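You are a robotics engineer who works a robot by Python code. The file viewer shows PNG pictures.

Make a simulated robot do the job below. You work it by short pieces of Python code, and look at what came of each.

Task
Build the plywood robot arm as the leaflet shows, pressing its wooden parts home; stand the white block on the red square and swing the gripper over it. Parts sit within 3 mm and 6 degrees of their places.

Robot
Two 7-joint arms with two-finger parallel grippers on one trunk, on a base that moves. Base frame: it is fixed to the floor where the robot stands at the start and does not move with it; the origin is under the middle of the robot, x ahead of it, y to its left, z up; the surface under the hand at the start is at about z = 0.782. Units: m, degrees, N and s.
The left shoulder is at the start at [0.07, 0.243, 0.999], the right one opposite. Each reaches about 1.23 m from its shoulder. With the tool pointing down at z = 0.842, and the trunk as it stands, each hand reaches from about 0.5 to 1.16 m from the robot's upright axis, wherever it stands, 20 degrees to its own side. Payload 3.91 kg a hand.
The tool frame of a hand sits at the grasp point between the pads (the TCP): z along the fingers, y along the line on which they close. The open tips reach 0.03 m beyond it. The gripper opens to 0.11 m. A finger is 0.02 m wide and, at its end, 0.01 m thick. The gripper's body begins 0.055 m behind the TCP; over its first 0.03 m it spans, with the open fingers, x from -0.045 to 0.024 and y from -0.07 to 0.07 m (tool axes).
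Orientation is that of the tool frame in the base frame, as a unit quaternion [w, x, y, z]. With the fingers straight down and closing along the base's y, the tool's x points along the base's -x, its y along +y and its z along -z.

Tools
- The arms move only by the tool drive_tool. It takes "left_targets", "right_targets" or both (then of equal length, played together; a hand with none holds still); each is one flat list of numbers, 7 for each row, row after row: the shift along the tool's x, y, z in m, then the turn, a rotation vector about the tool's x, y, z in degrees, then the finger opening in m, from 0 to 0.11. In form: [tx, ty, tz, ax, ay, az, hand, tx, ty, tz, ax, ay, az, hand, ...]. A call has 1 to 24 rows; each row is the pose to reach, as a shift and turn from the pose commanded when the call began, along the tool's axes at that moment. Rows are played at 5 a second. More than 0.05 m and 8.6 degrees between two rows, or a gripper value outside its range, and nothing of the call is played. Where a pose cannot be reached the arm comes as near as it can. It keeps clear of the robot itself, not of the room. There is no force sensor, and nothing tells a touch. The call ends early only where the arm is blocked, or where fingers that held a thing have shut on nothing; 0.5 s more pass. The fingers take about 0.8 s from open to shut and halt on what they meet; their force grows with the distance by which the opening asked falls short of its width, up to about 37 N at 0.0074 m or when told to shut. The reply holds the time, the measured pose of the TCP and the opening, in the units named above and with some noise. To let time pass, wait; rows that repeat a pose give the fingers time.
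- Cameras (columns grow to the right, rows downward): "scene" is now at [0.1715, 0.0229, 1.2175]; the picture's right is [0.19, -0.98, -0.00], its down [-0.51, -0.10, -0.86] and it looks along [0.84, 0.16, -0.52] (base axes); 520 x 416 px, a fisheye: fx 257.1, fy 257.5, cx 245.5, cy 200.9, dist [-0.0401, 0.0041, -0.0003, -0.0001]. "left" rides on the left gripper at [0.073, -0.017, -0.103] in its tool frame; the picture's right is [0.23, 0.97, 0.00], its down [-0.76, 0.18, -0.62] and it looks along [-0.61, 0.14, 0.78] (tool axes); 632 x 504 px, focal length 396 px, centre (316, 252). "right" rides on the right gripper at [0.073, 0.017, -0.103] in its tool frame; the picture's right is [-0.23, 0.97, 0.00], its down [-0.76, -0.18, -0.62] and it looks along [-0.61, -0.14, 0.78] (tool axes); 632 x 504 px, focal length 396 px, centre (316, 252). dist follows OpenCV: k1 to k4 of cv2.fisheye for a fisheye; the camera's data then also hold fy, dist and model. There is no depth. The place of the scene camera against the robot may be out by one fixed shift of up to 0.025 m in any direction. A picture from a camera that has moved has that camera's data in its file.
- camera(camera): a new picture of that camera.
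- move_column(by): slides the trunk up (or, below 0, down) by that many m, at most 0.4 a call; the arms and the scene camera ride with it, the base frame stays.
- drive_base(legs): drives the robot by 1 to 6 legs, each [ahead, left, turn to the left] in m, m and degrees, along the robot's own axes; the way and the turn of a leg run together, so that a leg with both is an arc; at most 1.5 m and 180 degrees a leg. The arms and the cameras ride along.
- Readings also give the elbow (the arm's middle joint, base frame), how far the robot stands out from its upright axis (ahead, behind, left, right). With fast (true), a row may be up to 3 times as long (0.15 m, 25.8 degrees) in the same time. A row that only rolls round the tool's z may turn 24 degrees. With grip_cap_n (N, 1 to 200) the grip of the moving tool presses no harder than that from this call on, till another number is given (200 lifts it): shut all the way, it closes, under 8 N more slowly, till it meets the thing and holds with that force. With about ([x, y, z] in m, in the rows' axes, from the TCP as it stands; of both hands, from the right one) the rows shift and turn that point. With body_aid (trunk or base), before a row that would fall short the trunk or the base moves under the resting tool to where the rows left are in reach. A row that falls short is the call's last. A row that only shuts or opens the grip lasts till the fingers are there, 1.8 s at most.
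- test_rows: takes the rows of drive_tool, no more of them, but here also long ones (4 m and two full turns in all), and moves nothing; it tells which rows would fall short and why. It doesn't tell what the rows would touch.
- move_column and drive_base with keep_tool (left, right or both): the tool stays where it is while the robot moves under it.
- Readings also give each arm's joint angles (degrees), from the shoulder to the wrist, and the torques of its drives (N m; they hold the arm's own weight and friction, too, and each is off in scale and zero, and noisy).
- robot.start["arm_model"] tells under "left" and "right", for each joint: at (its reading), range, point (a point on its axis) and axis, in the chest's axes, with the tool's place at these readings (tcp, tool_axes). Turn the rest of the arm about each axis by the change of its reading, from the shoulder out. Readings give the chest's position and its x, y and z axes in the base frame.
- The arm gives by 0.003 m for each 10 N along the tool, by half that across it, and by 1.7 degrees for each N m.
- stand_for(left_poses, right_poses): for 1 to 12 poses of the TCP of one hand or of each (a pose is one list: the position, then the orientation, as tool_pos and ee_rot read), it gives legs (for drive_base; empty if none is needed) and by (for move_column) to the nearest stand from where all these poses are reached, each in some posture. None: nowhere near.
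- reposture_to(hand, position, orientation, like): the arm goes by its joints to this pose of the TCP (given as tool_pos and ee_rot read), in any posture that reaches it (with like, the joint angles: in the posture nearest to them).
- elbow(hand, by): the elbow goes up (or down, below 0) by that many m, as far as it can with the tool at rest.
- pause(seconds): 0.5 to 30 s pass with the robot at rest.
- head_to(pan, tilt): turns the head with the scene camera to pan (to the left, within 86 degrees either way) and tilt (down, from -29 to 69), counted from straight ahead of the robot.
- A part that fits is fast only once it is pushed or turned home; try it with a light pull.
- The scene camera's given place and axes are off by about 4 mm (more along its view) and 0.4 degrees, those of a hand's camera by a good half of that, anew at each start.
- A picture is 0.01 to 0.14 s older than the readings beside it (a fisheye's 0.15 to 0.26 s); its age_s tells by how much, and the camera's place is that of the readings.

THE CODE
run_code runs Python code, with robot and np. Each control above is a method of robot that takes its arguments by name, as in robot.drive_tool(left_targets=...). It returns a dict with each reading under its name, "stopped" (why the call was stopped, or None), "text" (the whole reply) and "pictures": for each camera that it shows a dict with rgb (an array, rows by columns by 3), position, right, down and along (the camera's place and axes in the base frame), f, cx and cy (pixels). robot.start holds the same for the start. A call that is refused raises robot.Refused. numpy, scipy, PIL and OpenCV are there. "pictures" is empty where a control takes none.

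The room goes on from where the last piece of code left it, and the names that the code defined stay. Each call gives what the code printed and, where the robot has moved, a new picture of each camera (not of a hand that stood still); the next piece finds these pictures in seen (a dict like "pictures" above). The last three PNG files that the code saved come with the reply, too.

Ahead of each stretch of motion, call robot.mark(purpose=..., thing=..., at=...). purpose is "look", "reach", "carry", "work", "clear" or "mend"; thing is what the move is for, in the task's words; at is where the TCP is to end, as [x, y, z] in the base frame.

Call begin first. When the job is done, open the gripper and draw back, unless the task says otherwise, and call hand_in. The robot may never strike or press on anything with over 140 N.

Request:
begin()

```text
The code runs in /workdir/runs/start0.
t: 0.0
left_tool_pos: [0.6648, 0.345, 1.0349]
left_ee_rot: [0.0, 0.0, 1.0, 0.0]
left_grip_width: 0.1099
left_joint angles: [89.0, 59.6, -61.5, 112.9, 100.6, -115.3, 55.6]
left_joint torques: [34.84, 0.75, 16.0, -1.32, 0.28, -0.29, 0.07]
left_elbow: [0.3736, 0.692, 1.012]
right_tool_pos: [0.6203, -0.1631, 1.0408]
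right_ee_rot: [0.0, 0.0, 1.0, -0.001]
right_grip_width: 0.1101
right_joint angles: [89.7, 43.9, -60.8, 118.8, -75.7, 115.2, -102.1]
right_joint torques: [41.82, -1.16, 13.79, -2.18, -0.14, -0.01, 0.32]
right_elbow: [0.4807, -0.595, 1.0164]
trunk travel left (down, up): [-0.444, 0.496]
robot x, y, heading: [0.0008, 0.0003, 0.1]
stands out: [0.73, 0.27, 0.788, 0.687]
chest position: [0.0087, 0.0018, 0.998]
chest axes: [[1.0, 0.0, -0.0089], [0.0, 1.0, -0.0011], [0.0089, 0.0011, 1.0]]
head pan, tilt: [11.0, 30.7]
at 0 s; pictures: scene, right, left
```

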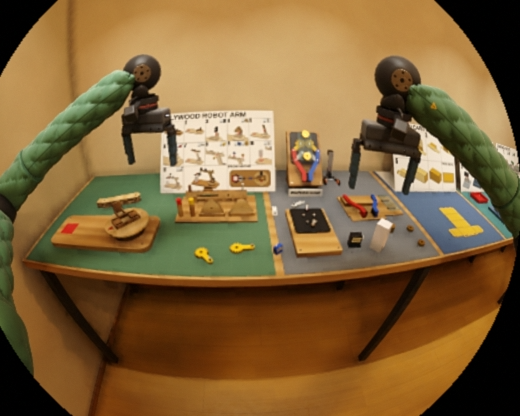

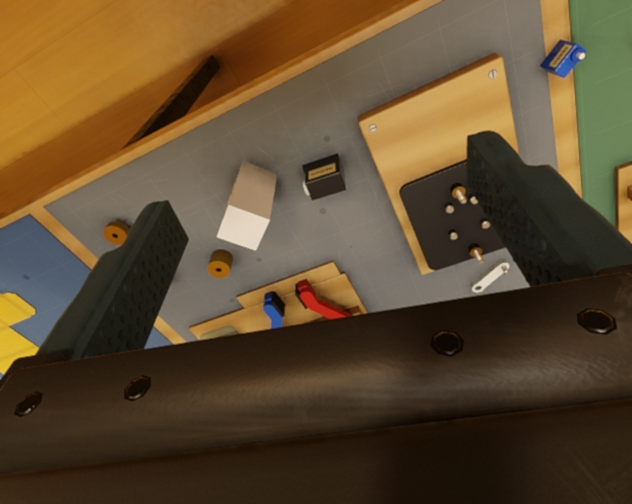

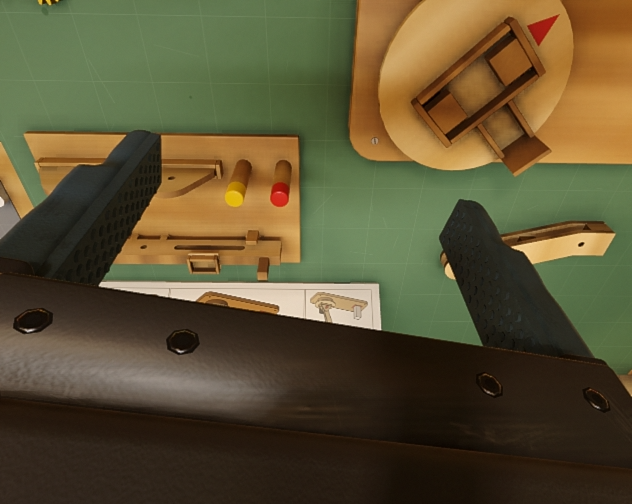

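```python
import numpy as np, cv2
from PIL import Image
print(robot.start.keys())
P=robot.start['pictures']
for k,v in P.items():
    print(k,{a:(b if a!='rgb' else b.shape) for a,b in v.items()})
print(robot.start['arm_model'])
def up(rgb,box,s,name):
    im=Image.fromarray(rgb).crop(box); im=im.resize((int(im.width*s),int(im.height*s)),Image.BICUBIC); im.save(name)
up(P['scene']['rgb'],(150,100,290,200),8,'a.png')
up(P['scene']['rgb'],(30,160,300,290),5,'b.png')
```

```text
dict_keys(['stopped', 'text', 't', 'left_tool_pos', 'left_ee_rot', 'left_grip_width', 'left_joint angles', 'left_joint torques', 'left_elbow', 'right_tool_pos', 'right_ee_rot', 'right_grip_width', 'right_joint angles', 'right_joint torques', 'right_elbow', 'trunk travel left (down, up)', 'robot x, y, heading', 'stands out', 'chest position', 'chest axes', 'head pan, tilt', 'pictures', 'arm_model'])
scene {'position': array([0.1715, 0.0229, 1.2175]), 'right': array([ 1.914e-01, -9.815e-01, -6.000e-04]), 'down': array([-0.5081, -0.0986, -0.8556]), 'along': array([ 0.8397,  0.1641, -0.5176]), 'f': 257.1, 'cx': 245.5, 'cy': 200.9, 'fy': 257.5, 'dist': array([-0.0401,  0.0041, -0.0003, -0.0001]), 'model': 'fisheye', 'age_s': 0.234, 'rgb': (416, 520, 3)}
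right {'position': array([ 0.5468, -0.1455,  1.1432]), 'right': array([ 0.2271,  0.9739, -0.001 ]), 'down': array([ 0.7628, -0.1773,  0.6218]), 'along': array([ 0.6055, -0.1419, -0.7831]), 'f': 396.4, 'cx': 316.0, 'cy': 252.0, 'age_s': 0.04, 'rgb': (504, 632, 3)}
left {'position': array([0.5909, 0.3267, 1.1391]), 'right': array([-2.274e-01,  9.738e-01, -8.000e-04]), 'down': array([0.7611, 0.1783, 0.6236]), 'along': array([ 0.6074,  0.1412, -0.7817]), 'f': 396.4, 'cx': 316.0, 'cy': 252.0, 'age_s': 0.028, 'rgb': (504, 632, 3)}
{'left': {'at': [89.04, 59.58, -61.54, 112.94, 100.62, -115.26, 55.57], 'range': [[-66.0, 170.0], [-23.0, 147.0], [-147.0, 147.0], [2.0, 144.0], [-164.0, 164.0], [-115.0, 115.0], [-172.0, 172.0]], 'point': [[0.0611, 0.1548, 0.0015], [0.0611, 0.2414, 0.0016], [0.1432, 0.3813, 0.0011], [0.3631, 0.6912, 0.0174], [0.472, 0.595, 0.0934], [0.6432, 0.3416, 0.2408], [0.6441, 0.3417, 0.1858]], 'axis': [[0.0, -1.0, -0.0011], [0.0077, -0.0011, 1.0], [-0.5063, -0.8624, 0.003], [0.4041, -0.2403, -0.8826], [-0.5043, 0.7465, -0.4341], [-0.8246, -0.5656, -0.0148], [-0.0168, -0.0016, 0.9999]], 'slides': [False, False, False, False, False, False, False], 'tcp': [0.6464, 0.3419, 0.0508], 'tool_axes': [[-0.9999, -0.0002, -0.0168], [-0.0003, 1.0, 0.0016], [0.0168, 0.0016, -0.9999]]}, 'right': {'at': [89.74, 43.94, -60.76, 118.76, -75.71, 115.22, -102.07], 'range': [[-66.0, 170.0], [-23.0, 147.0], [-147.0, 147.0], [2.0, 144.0], [-164.0, 164.0], [-115.0, 115.0], [-172.0, 172.0]], 'point': [[0.0611, -0.157, 0.0011], [0.0611, -0.2436, 0.001], [0.1779, -0.3562, 0.0014], [0.4729, -0.5955, 0.0206], [0.5362, -0.4657, 0.0981], [0.5981, -0.1655, 0.244], [0.5991, -0.1654, 0.1891]], 'axis': [[0.0, -1.0, -0.0011], [0.0044, 0.0011, -1.0], [0.7201, -0.6939, 0.0024], [-0.3427, -0.3527,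 0.8707], [0.1824, 0.8843, 0.4299], [-0.9776, 0.2096, -0.0164], [0.0169, 0.0007, -0.9999]], 'slides': [False, False, False, False, False, False, False], 'tcp': [0.6013, -0.1653, 0.0541], 'tool_axes': [[-0.9999, 0.0006, -0.0169], [0.0006, 1.0, 0.0007], [0.0169, 0.0007, -0.9999]]}}
at 0 s; pictures: a.png, b.png
```

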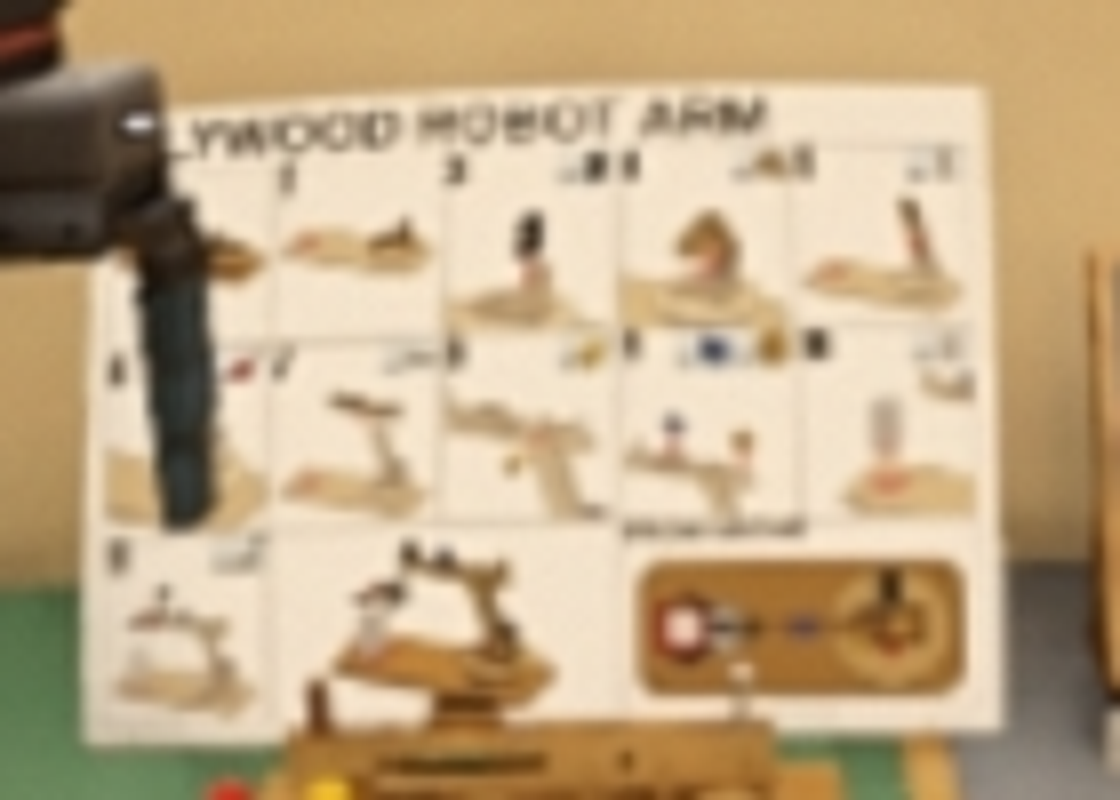

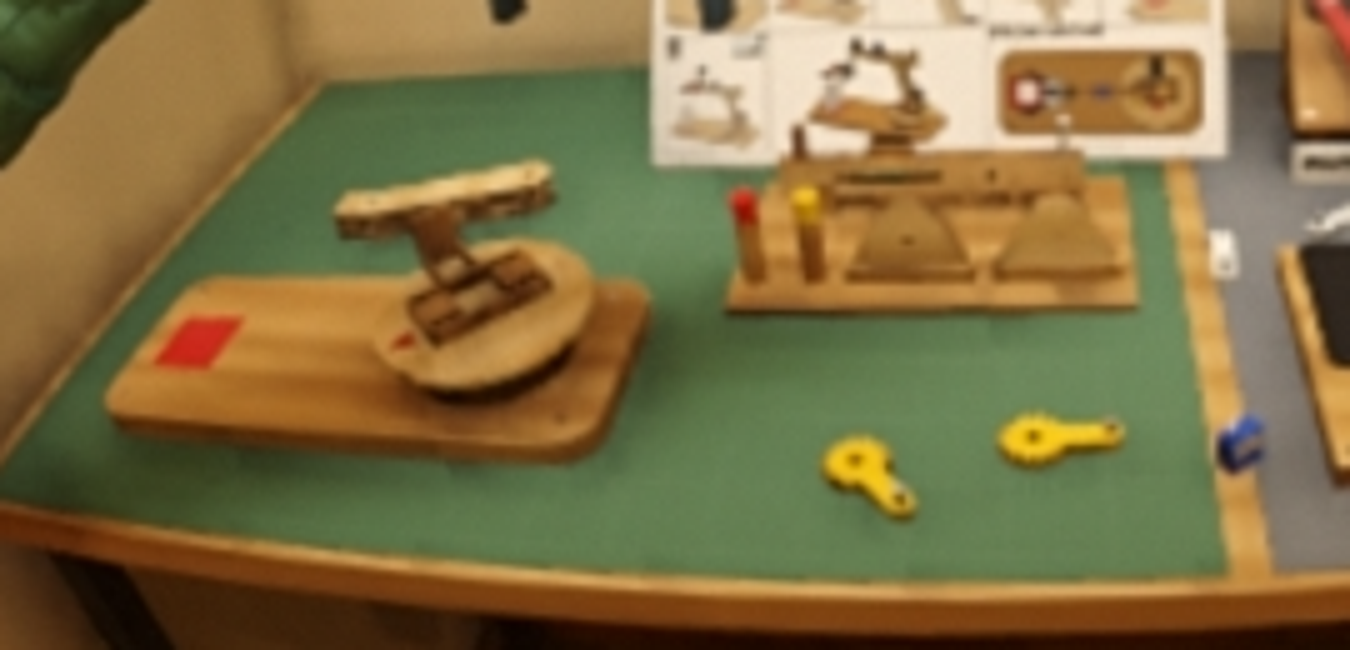

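```python
from scipy.spatial.transform import Rotation as Rot
def ray(p,u,v):
    if p.get('model')=='fisheye':
        K=np.array([[p['f'],0,p['cx']],[0,p['fy'],p['cy']],[0,0,1]])
        xy=cv2.fisheye.undistortPoints(np.array([[[u,v]]],float),K,np.array(p['dist'],float))[0,0]
    else: xy=np.array([(u-p['cx'])/p['f'],(v-p['cy'])/p['f']])
    d=xy[0]*p['right']+xy[1]*p['down']+p['along']
    return d/np.linalg.norm(d)
def onz(p,u,v,z):
    d=ray(p,u,v); return p['position']+d*(z-p['position'][2])/d[2]
def proj(p,X):
    X=np.atleast_2d(np.array(X,float))-p['position']
    c=np.stack([X@p['right'],X@p['down'],X@p['along']],1)
    if p.get('model')=='fisheye':
        r=np.hypot(c[:,0],c[:,1]); th=np.arctan2(r,c[:,2]); k=p['dist']
        td=th*(1+k[0]*th**2+k[1]*th**4+k[2]*th**6+k[3]*th**8)
        return np.stack([p['cx']+p['f']*td*c[:,0]/r,p['cy']+p['fy']*td*c[:,1]/r],1)
    return np.stack([p['cx']+p['f']*c[:,0]/c[:,2],p['cy']+p['f']*c[:,1]/c[:,2]],1)
def tri(obs):
    A=np.zeros((3,3));b=np.zeros(3)
    for p,u,v in obs:
        d=ray(p,u,v);M=np.eye(3)-np.outer(d,d);A+=M;b+=M@p['position']
    X=np.linalg.solve(A,b)
    return X,[np.round(proj(p,X)[0]-[u,v],1) for p,u,v in obs]
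np.set_printoptions(precision=4,suppress=True)
S0=P['scene'];L0=P['left'];R0=P['right']
for n,(u,v) in dict(leafL=(160.5,193),leafR=(275,191),tabFL=(24,262),tabF=(280,278),gear1=(201,253),gear2=(236,248),blue=(278,250),white=(274,214),black=(355,243),block=(378,250),baseFL=(53,245),baseFR=(148,252),trayFL=(175,222),trayFR=(257,221),back=(95,177)).items():
    print(n,onz(S0,u,v,0.782))
print(ray(S0,273,111))
up(L0['rgb'],(0,0,632,400),2.4,'a.png');up(R0['rgb'],(0,0,632,400),2.4,'b.png');up(S0['rgb'],(260,110,520,290),5,'c.png')
```

```text
leafL [0.8736 0.4725 0.782 ]
leafR [0.9636 0.072  0.782 ]
tabFL [0.3943 0.7581 0.782 ]
tabF [0.5644 0.0207 0.782 ]
gear1 [0.6099 0.2222 0.782 ]
gear2 [0.6471 0.1405 0.782 ]
blue [0.6589 0.0346 0.782 ]
white [0.8192 0.0614 0.782 ]
black [ 0.7164 -0.177   0.782 ]
block [ 0.6933 -0.2433  0.782 ]
baseFL [0.5031 0.6998 0.782 ]
baseFR [0.578  0.3609 0.782 ]
trayFL [0.7198 0.343  0.782 ]
trayFR [0.7738 0.1066 0.782 ]
back [0.9544 0.8824 0.782 ]
[ 0.9783  0.0838 -0.1896]
at 0 s; pictures: a.png, b.png, c.png
```

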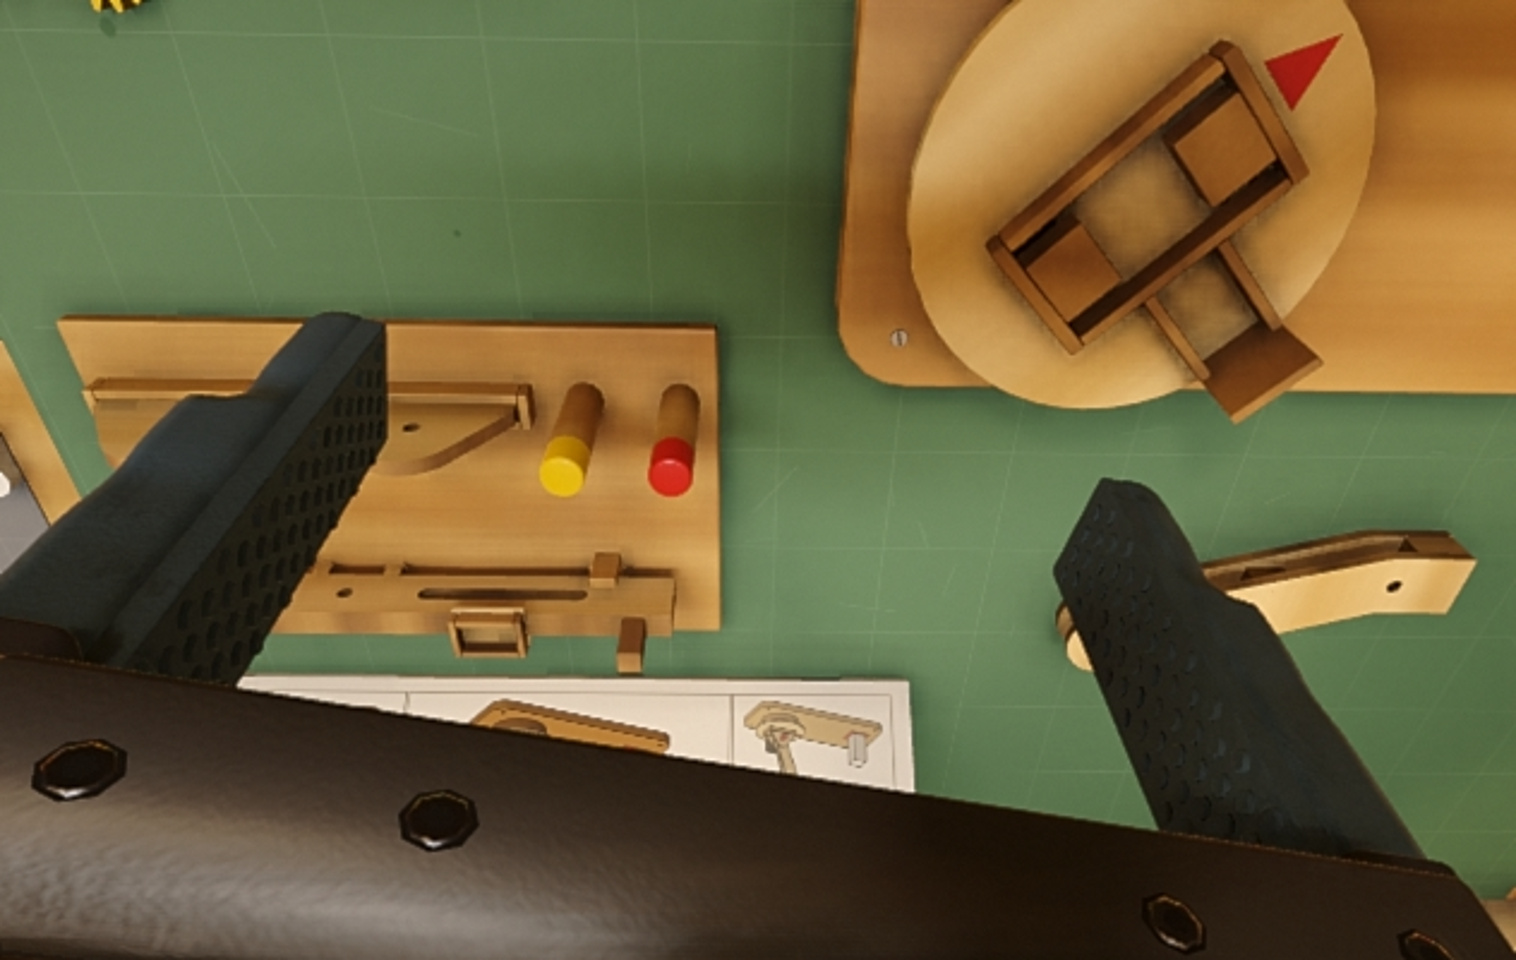

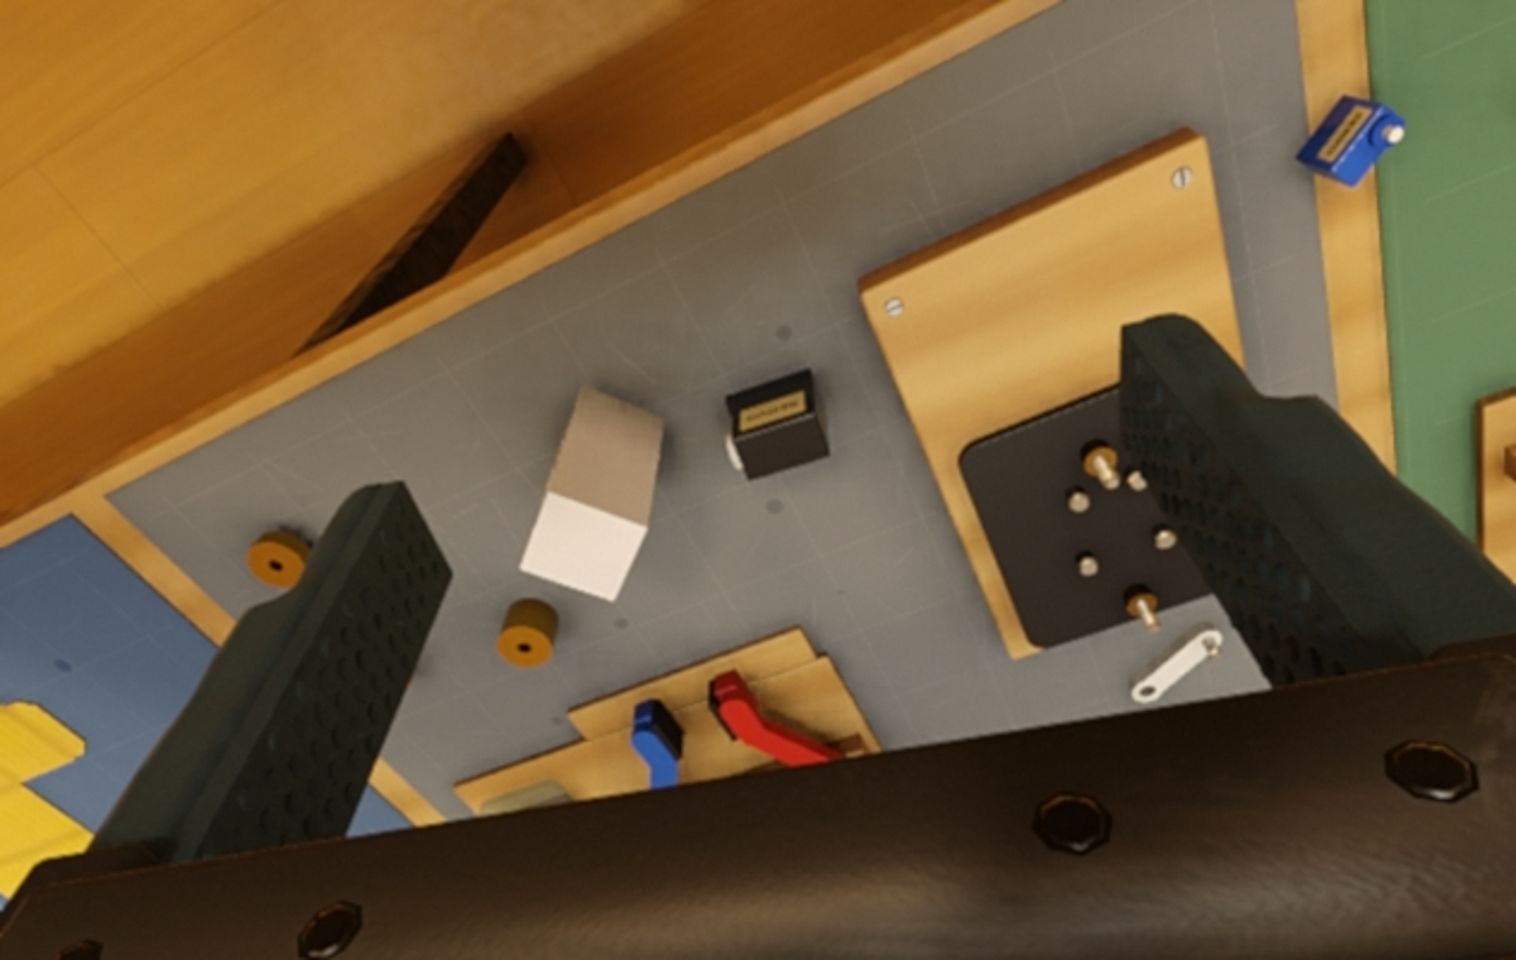

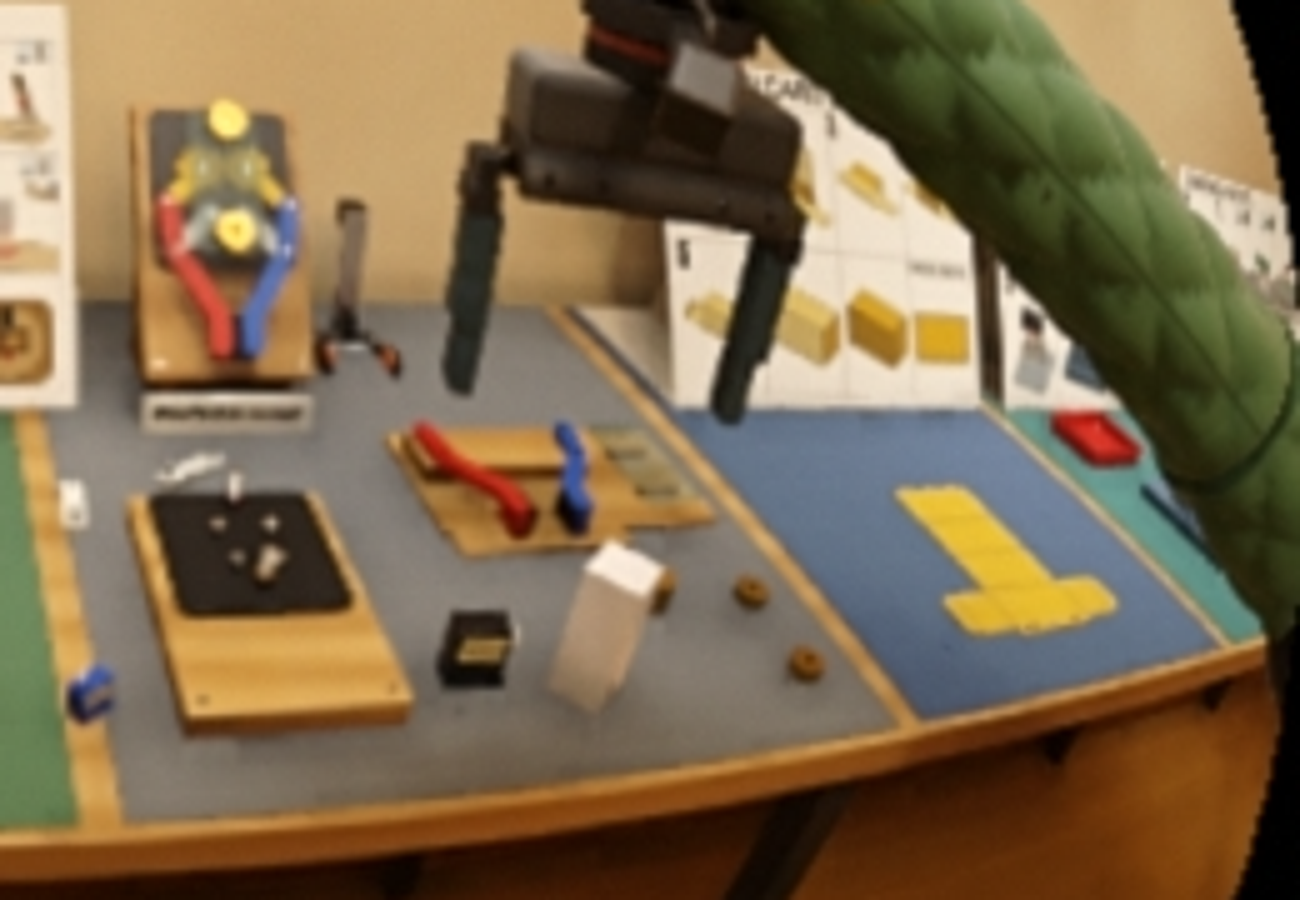

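```python
from scipy.spatial.transform import Slerp
def q2R(q): return Rot.from_quat([q[1],q[2],q[3],q[0]]).as_matrix()
def R2q(R):
    q=Rot.from_matrix(R).as_quat(); return [q[3],q[0],q[1],q[2]]
def Rz(a): return Rot.from_euler('z',a,degrees=True).as_matrix()
def Ry(a): return Rot.from_euler('y',a,degrees=True).as_matrix()
def Rx(a): return Rot.from_euler('x',a,degrees=True).as_matrix()
DOWN=np.array([[-1,0,0],[0,1,0],[0,0,-1.]])
def ori(yaw,pitch=0,roll=0):
    # pitch>0: fingers lean ahead (along yaw direction)
    return Rz(yaw)@Ry(-pitch)@Rx(roll)@DOWN
cmd={h:[np.array(robot.start[h+'_tool_pos']),q2R(robot.start[h+'_ee_rot']),0.11] for h in('left','right')}
last=robot.start
def meas(h,r=None):
    r=r or last
    return np.array(r[h+'_tool_pos']),q2R(r[h+'_ee_rot'])
def path(h,wps,step=0.04,astep=7.5,start=None):
    p0,R0_,g0=start or cmd[h]; out=[]
    for w in wps:
        p1=p0 if w[0] is None else np.array(w[0],float); R1=R0_ if w[1] is None else w[1]; g1=g0 if w[2] is None else w[2]
        st=w[3] if len(w)>3 else step
        rv=Rot.from_matrix(R0_.T@R1).as_rotvec()
        n=max(1,int(np.ceil(np.linalg.norm(p1-p0)/st-1e-6)),int(np.ceil(np.degrees(np.linalg.norm(rv))/astep-1e-6)))
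        for i in range(1,n+1):
            s=i/n; out.append((p0+(p1-p0)*s,R0_@Rot.from_rotvec(rv*s).as_matrix(),g0+(g1-g0)*s))
        p0,R0_,g0=p1,R1,g1
    return out
def rows(h,poses):
    p0,R0_,_=cmd[h]; L=[]
    for p,R,g in poses:
        L+=list(R0_.T@(p-p0))+list(np.degrees(Rot.from_matrix(R0_.T@R).as_rotvec()))+[float(np.clip(g,0,0.11))]
    return [float(x) for x in L]
def status(h):
    p,R=meas(h)
    print(h,'t',last['t'],'pos',p,'err mm',np.round((p-cmd[h][0])*1000,1),'rot err',np.round(np.degrees(Rot.from_matrix(R@cmd[h][1].T).as_rotvec()),2),'grip',last[h+'_grip_width'],'q',last[h+'_joint angles'],'tq',last[h+'_joint torques'],'elbow',last[h+'_elbow'])
def go(h,wps,step=0.04,astep=7.5,quiet=False,**kw):
    global last
    poses=path(h,wps,step,astep)
    while poses:
        n=len(poses); k=n if n<=24 else int(np.ceil(n/np.ceil(n/24)))
        ch,poses=poses[:k],poses[k:]
        r=robot.drive_tool(**{h+'_targets':rows(h,ch)},**kw); last=r
        cmd[h]=[ch[-1][0].copy(),ch[-1][1].copy(),ch[-1][2]]
        if r['stopped'] or 'short' in r['text']:
            print('STOPPED',r['stopped'],r['text']); status(h); return r
    if not quiet: status(h)
    return r
def test(h,wps,step=0.1,astep=20):
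    r=robot.test_rows(**{h+'_targets':rows(h,path(h,wps,step,astep))}); print(r['text']); return r
CAM={}
for h in('left','right'):
    p,R=meas(h,robot.start); c=P[h]
    CAM[h]=dict(position=R.T@(c['position']-p),right=R.T@c['right'],down=R.T@c['down'],along=R.T@c['along']); print(CAM[h])
def vcam(h,p,R):
    c=CAM[h]; return dict(position=np.array(p)+R@c['position'],right=R@c['right'],down=R@c['down'],along=R@c['along'],f=396.4,cx=316.,cy=252.)
leaf=np.array([[0.8736,0.4725,0.782],[0.9636,0.072,0.782],[1.03,0.095,1.05],[0.94,0.495,1.05]])
for yaw,pitch,p in [(8,45,(0.73,0.22,1.04)),(8,42,(0.75,0.22,1.04)),(8,45,(0.76,0.23,1.02))]:
    v=vcam('left',p,ori(yaw,pitch)); print(v['position'],proj(v,leaf).round())
test('left',[((0.75,0.22,1.04),ori(8,44),None)])
```

```text
{'position': array([ 0.0739, -0.0183, -0.1042]), 'right': array([0.2274, 0.9738, 0.0008]), 'down': array([-0.7611,  0.1783, -0.6236]), 'along': array([-0.6074,  0.1412,  0.7817])}
{'position': array([ 0.0735,  0.0174, -0.1024]), 'right': array([-0.2271,  0.9739, -0.0009]), 'down': array([-0.7628, -0.1785, -0.6214]), 'along': array([-0.6055, -0.1403,  0.7834])}
[0.6078 0.1844 1.0614] [[573.  36.]
 [125. -60.]
 [100. 254.]
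 [509. 322.]]
[0.6291 0.1845 1.068 ] [[581.  41.]
 [123. -55.]
 [ 91. 267.]
 [524. 337.]]
[0.6378 0.1944 1.0414] [[595.  33.]
 [ 99. -74.]
 [ 74. 272.]
 [523. 345.]]
every row is in reach
at 0 s; pictures: scene
```

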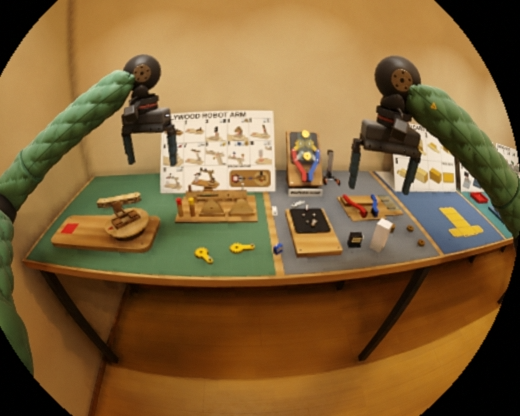

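```python
tp=(0.74,0.22,1.04)
robot.mark(purpose='look',thing='leaflet',at=list(tp))
r=go('left',[(tp,ori(7,46),None)])
L1=robot.camera(camera='left')['pictures']['left']
Image.fromarray(L1['rgb'][:380][::-1,::-1]).resize((1896,1140),Image.LANCZOS).save('a.png')
```

```text
left t 2.5 pos [0.7408 0.2202 1.042 ] err mm [0.8 0.2 2. ] rot err [-0.07  0.11  0.2 ] grip 0.1099 q [94.2, 52.6, -72.3, 123.7, 58.6, -94.2, 72.2] tq [36.79, -0.59, 16.42, -2.77, -0.35, -0.08, 0.01] elbow [0.4243, 0.6498, 1.0349]
at 2 s; pictures: scene, left, a.png
```

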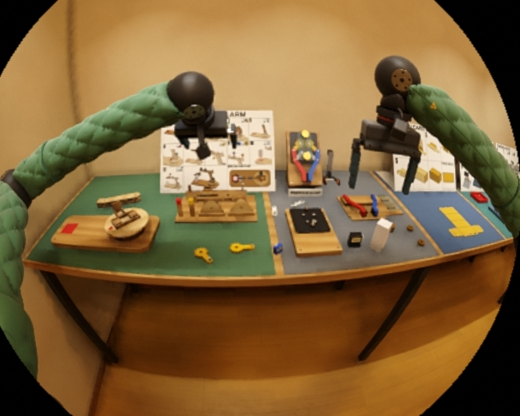

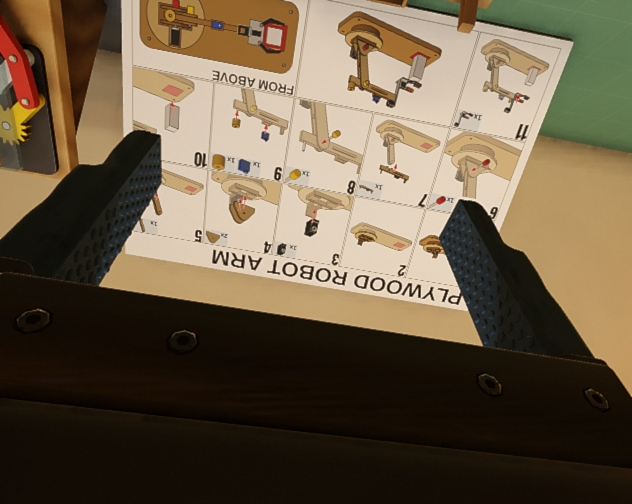

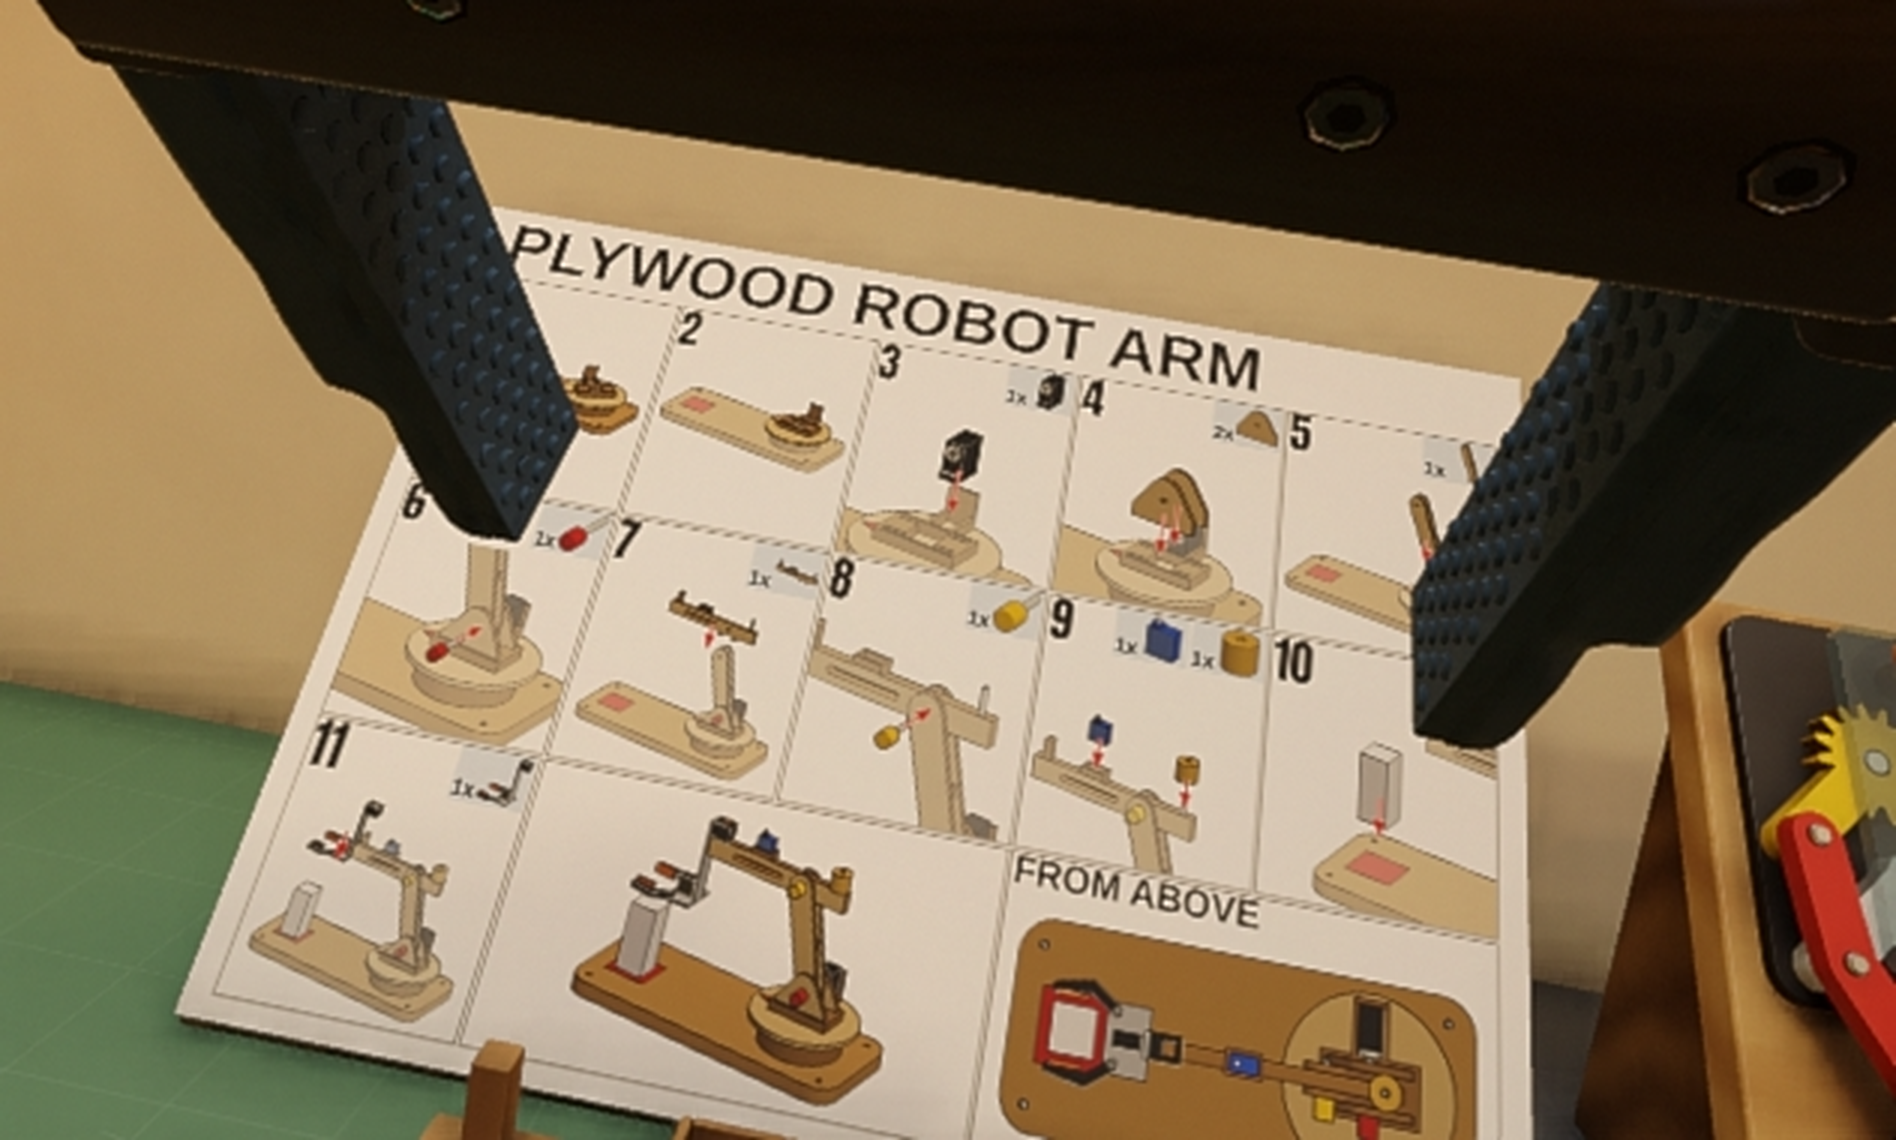

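```python
def snap(c,n=6):
    ps=[robot.camera(camera=c)['pictures'][c] for _ in range(n)]
    p=dict(ps[-1]); p['rgb']=np.clip(np.mean([q['rgb'].astype(float) for q in ps],0)+.5,0,255).astype(np.uint8)
    for k in('position','right','down','along'): p[k]=np.mean([q[k] for q in ps],0)
    p['sd']=np.std([q['position'] for q in ps],0)
    return p
L1=snap('left',8); print(L1['sd'])
def upr(rgb,box,s,name):
    im=Image.fromarray(rgb).crop(box).rotate(180); im=im.resize((int(im.width*s),int(im.height*s)),Image.LANCZOS); im.save(name)
upr(L1['rgb'],(195,150,460,270),7,'a.png');upr(L1['rgb'],(125,0,310,180),8,'b.png');upr(L1['rgb'],(320,0,560,140),7.5,'c.png')
```

```text
[0. 0. 0.]
at 2 s; pictures: a.png, b.png, c.png
```

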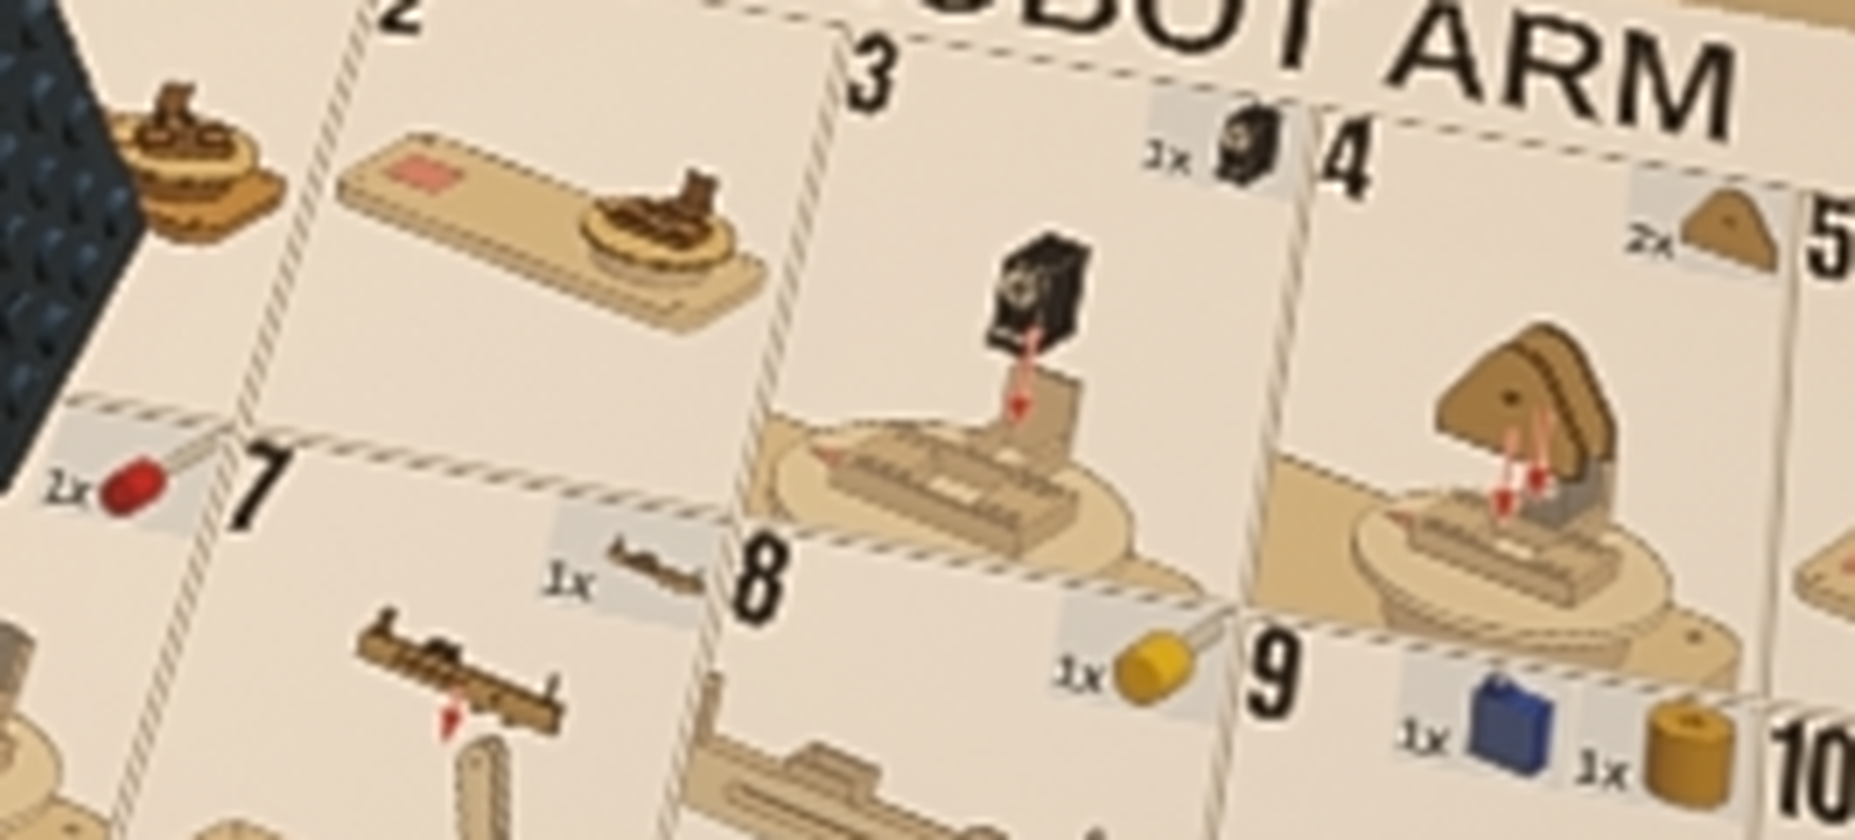

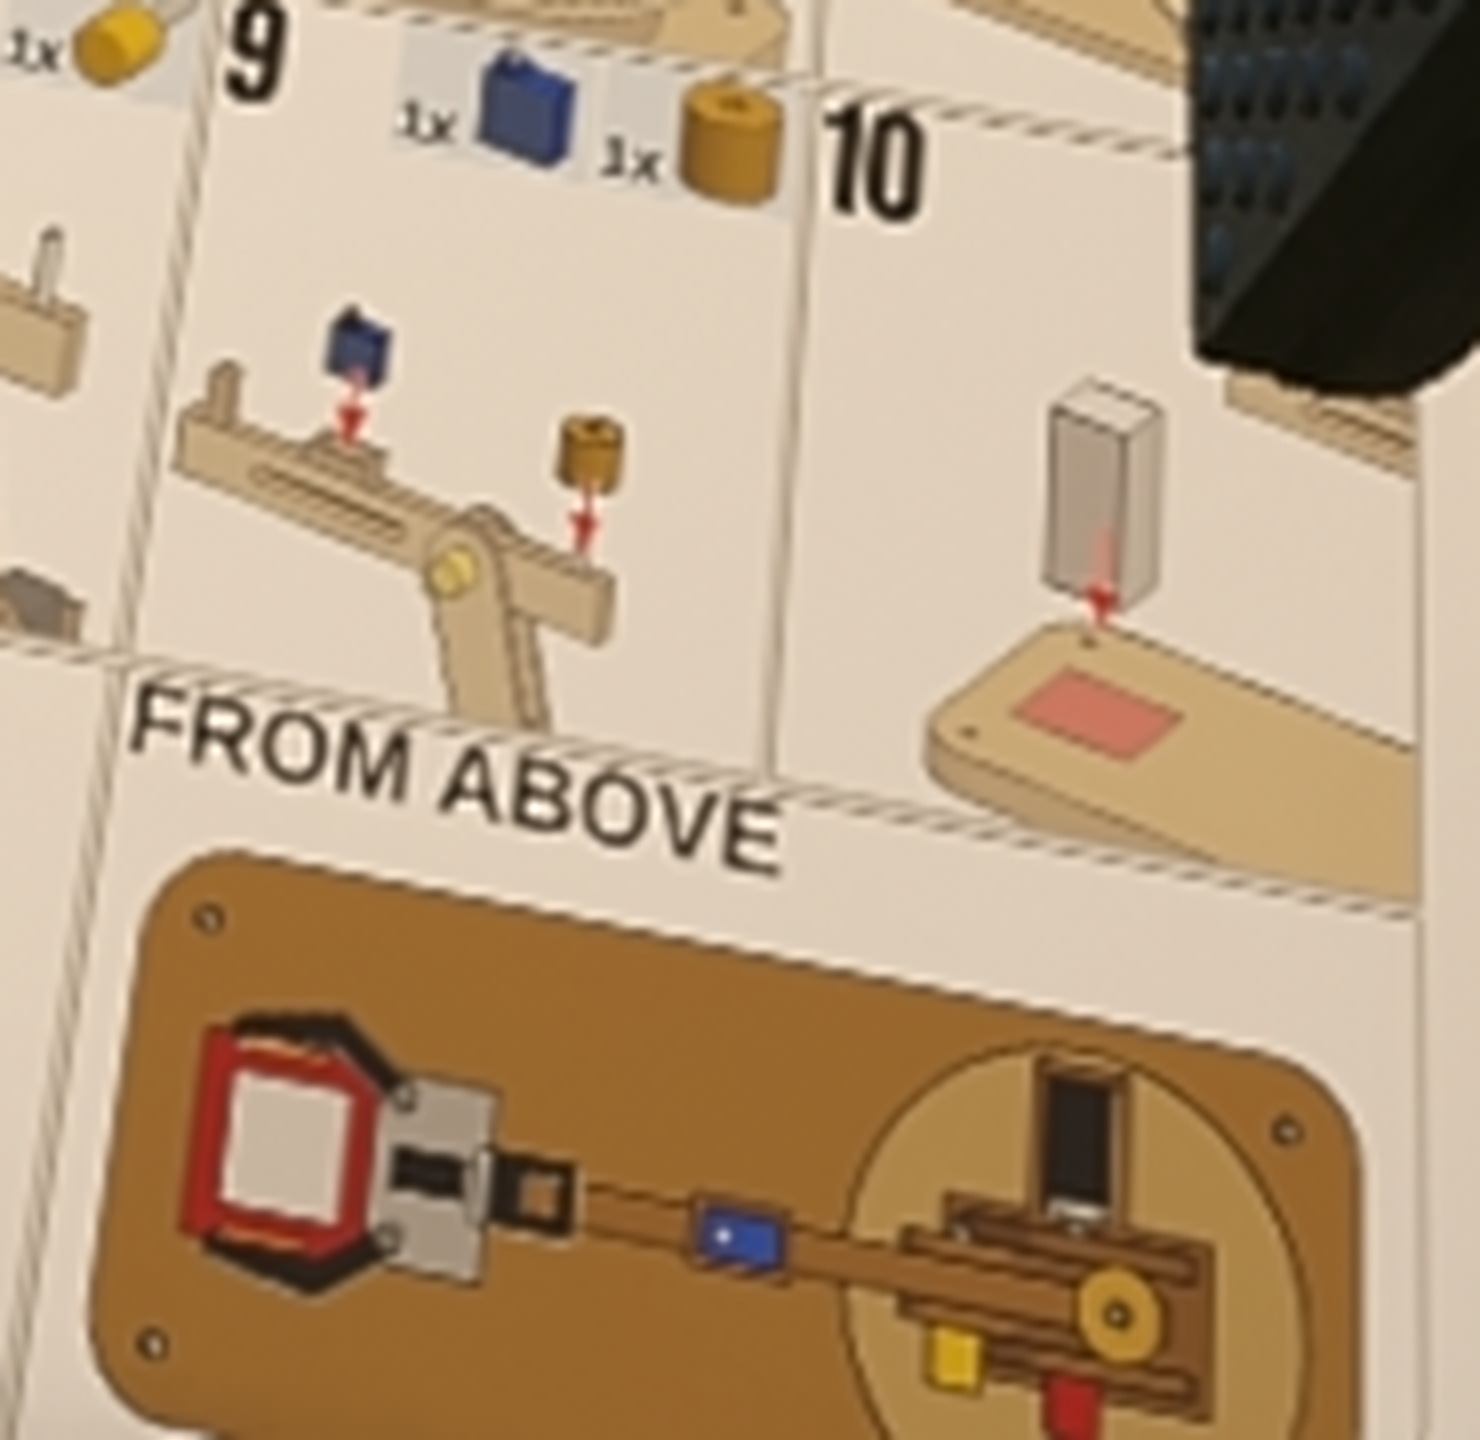

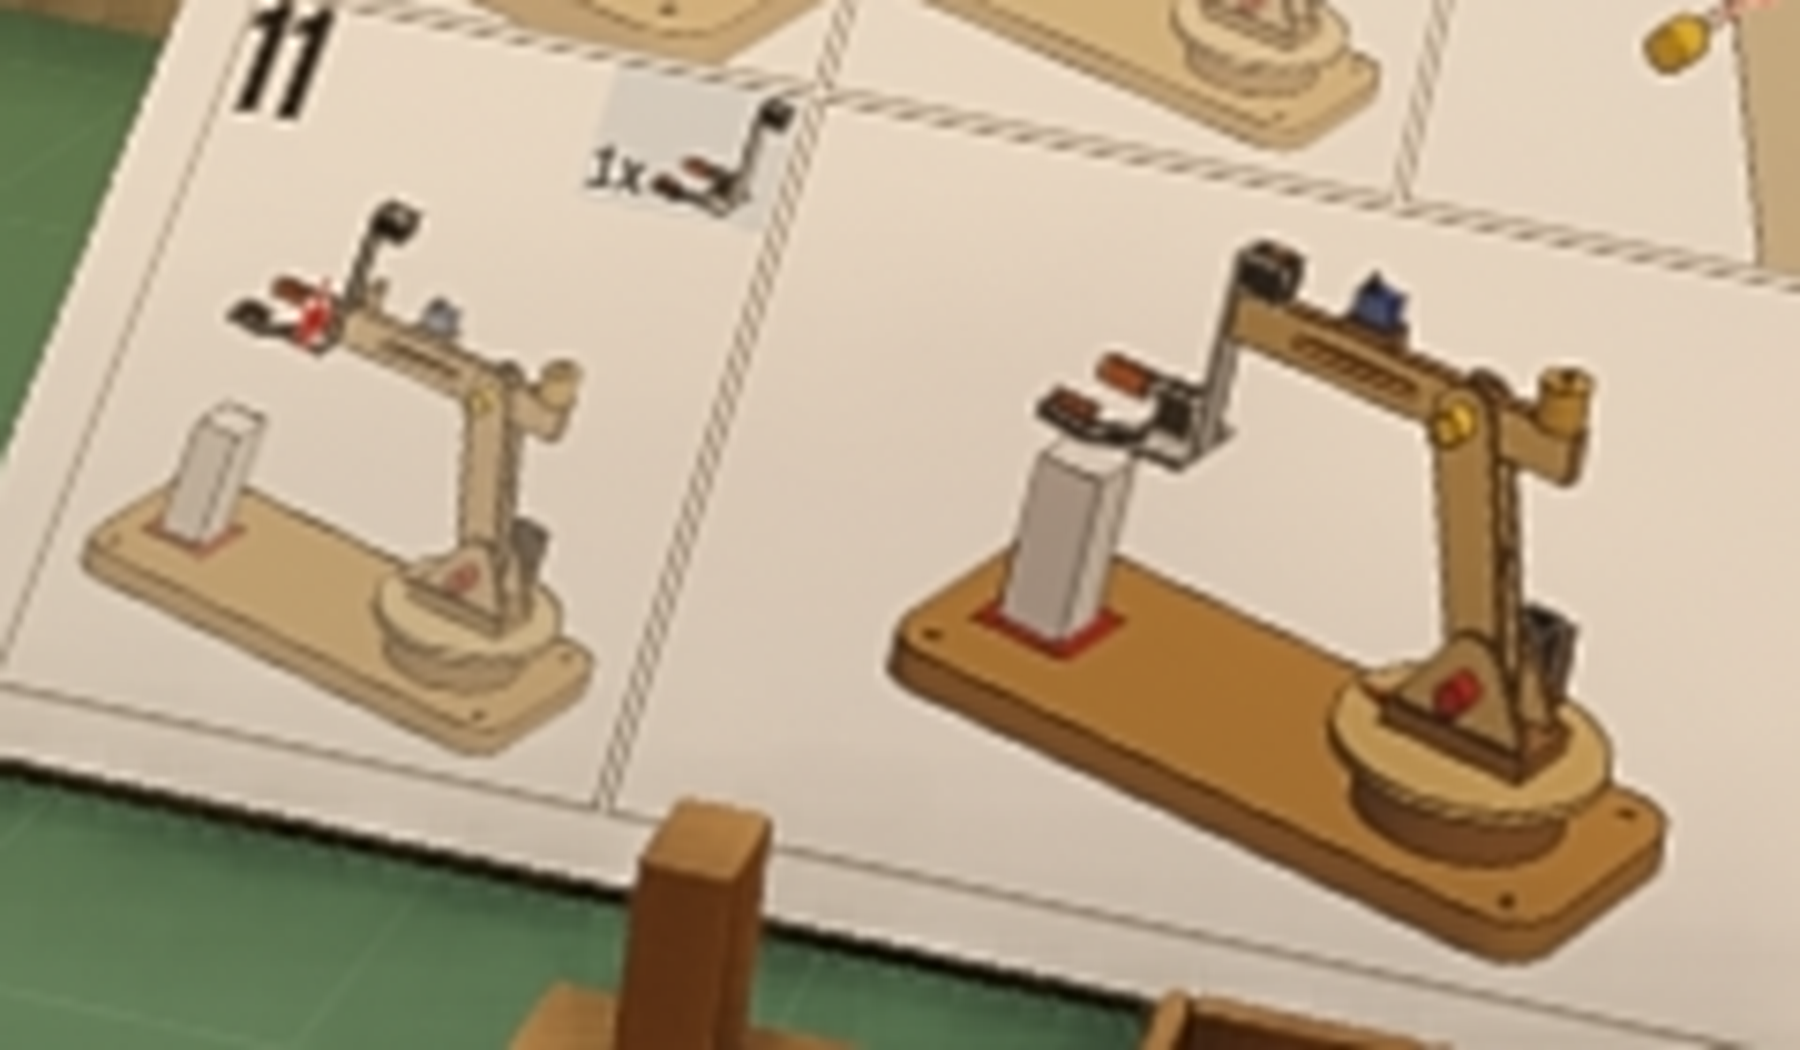

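```python
for i in range(4):
    r=robot.camera(camera='left'); print(list(r.keys()) if i==0 else '', r.get('left_tool_pos'), r.get('left_ee_rot'), r['pictures']['left']['position'], r['pictures']['left']['along'])
print(r['text'])
p,R=meas('left'); print(R.T@(L1['position']-p), R.T@L1['right'],R.T@L1['down'],R.T@L1['along'])
S1=snap('scene',10); R1=snap('right',8)
print(S1['position'],S1['along'])
print('floor corner',onz(S1,105,368,0),onz(S1,88,400,0))
up(S1['rgb'],(30,160,300,290),6,'a.png')
def crop(p,box,s,name,pts=None,lines=None,grid=10,gain=1.0,gamma=1.0):
    x0,y0,x1,y1=[int(b) for b in box]
    M=np.array([[s,0,(-x0+0.5)*s-0.5],[0,s,(-y0+0.5)*s-0.5]],float)
    src=(np.clip((p['rgb']/255.)**gamma*gain,0,1)*255).astype(np.uint8)
    im=cv2.warpAffine(src,M,(int((x1-x0)*s),int((y1-y0)*s)),flags=cv2.INTER_CUBIC)
    T=lambda u,v:(int(round(((u-x0+0.5)*s-0.5)*16)),int(round(((v-y0+0.5)*s-0.5)*16)))
    if grid:
        for u in range(int(np.ceil(x0/grid))*grid,x1,grid):
            X=T(u,0)[0]//16; cv2.putText(im,str(u),(X-14,14),0,0.45,(255,255,255),1,cv2.LINE_AA)
            for v in range(int(np.ceil(y0/grid))*grid,y1,grid):
                cv2.circle(im,T(u,v),20,(0,255,255),-1,cv2.LINE_AA,4)
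        for v in range(int(np.ceil(y0/grid))*grid,y1,grid):
            Y=T(0,v)[1]//16; cv2.putText(im,str(v),(0,Y+5),0,0.45,(255,255,255),1,cv2.LINE_AA)
    if lines is not None:
        for ln in lines:
            uv=proj(p,ln)
            for a,b in zip(uv[:-1],uv[1:]):
                if np.abs(a).max()<3000 and np.abs(b).max()<3000: cv2.line(im,T(*a),T(*b),(0,80,255),1,cv2.LINE_AA,4)
    if pts is not None:
        for a in proj(p,pts): cv2.circle(im,T(*a),48,(255,0,255),1,cv2.LINE_AA,4)
    if name: Image.fromarray(im).save(name)
    return im
crop(L0,(360,0,590,190),7,'b.png')
upr(L1['rgb'],(360,100,540,230),9,'c.png')
```

```text
['stopped', 'text', 'taken', 'pictures'] None None [0.6204 0.1881 1.0624] [ 0.9585  0.2624 -0.111 ]
 None None [0.6204 0.1881 1.0624] [ 0.9585  0.2624 -0.111 ]
 None None [0.6204 0.1881 1.0624] [ 0.9585  0.2624 -0.111 ]
 None None [0.6204 0.1881 1.0624] [ 0.9585  0.2624 -0.111 ]
taken
[ 0.0713 -0.0168 -0.1028] [0.2274 0.9738 0.0013] [-0.7628  0.179  -0.6214] [-0.6053  0.1403  0.7835]
[0.1718 0.022  1.2171] [ 0.8397  0.1644 -0.5177]
floor corner [ 0.3865  0.7999 -0.    ] [0.1621 0.8045 0.    ]
at 2 s; pictures: a.png, b.png, c.png
```

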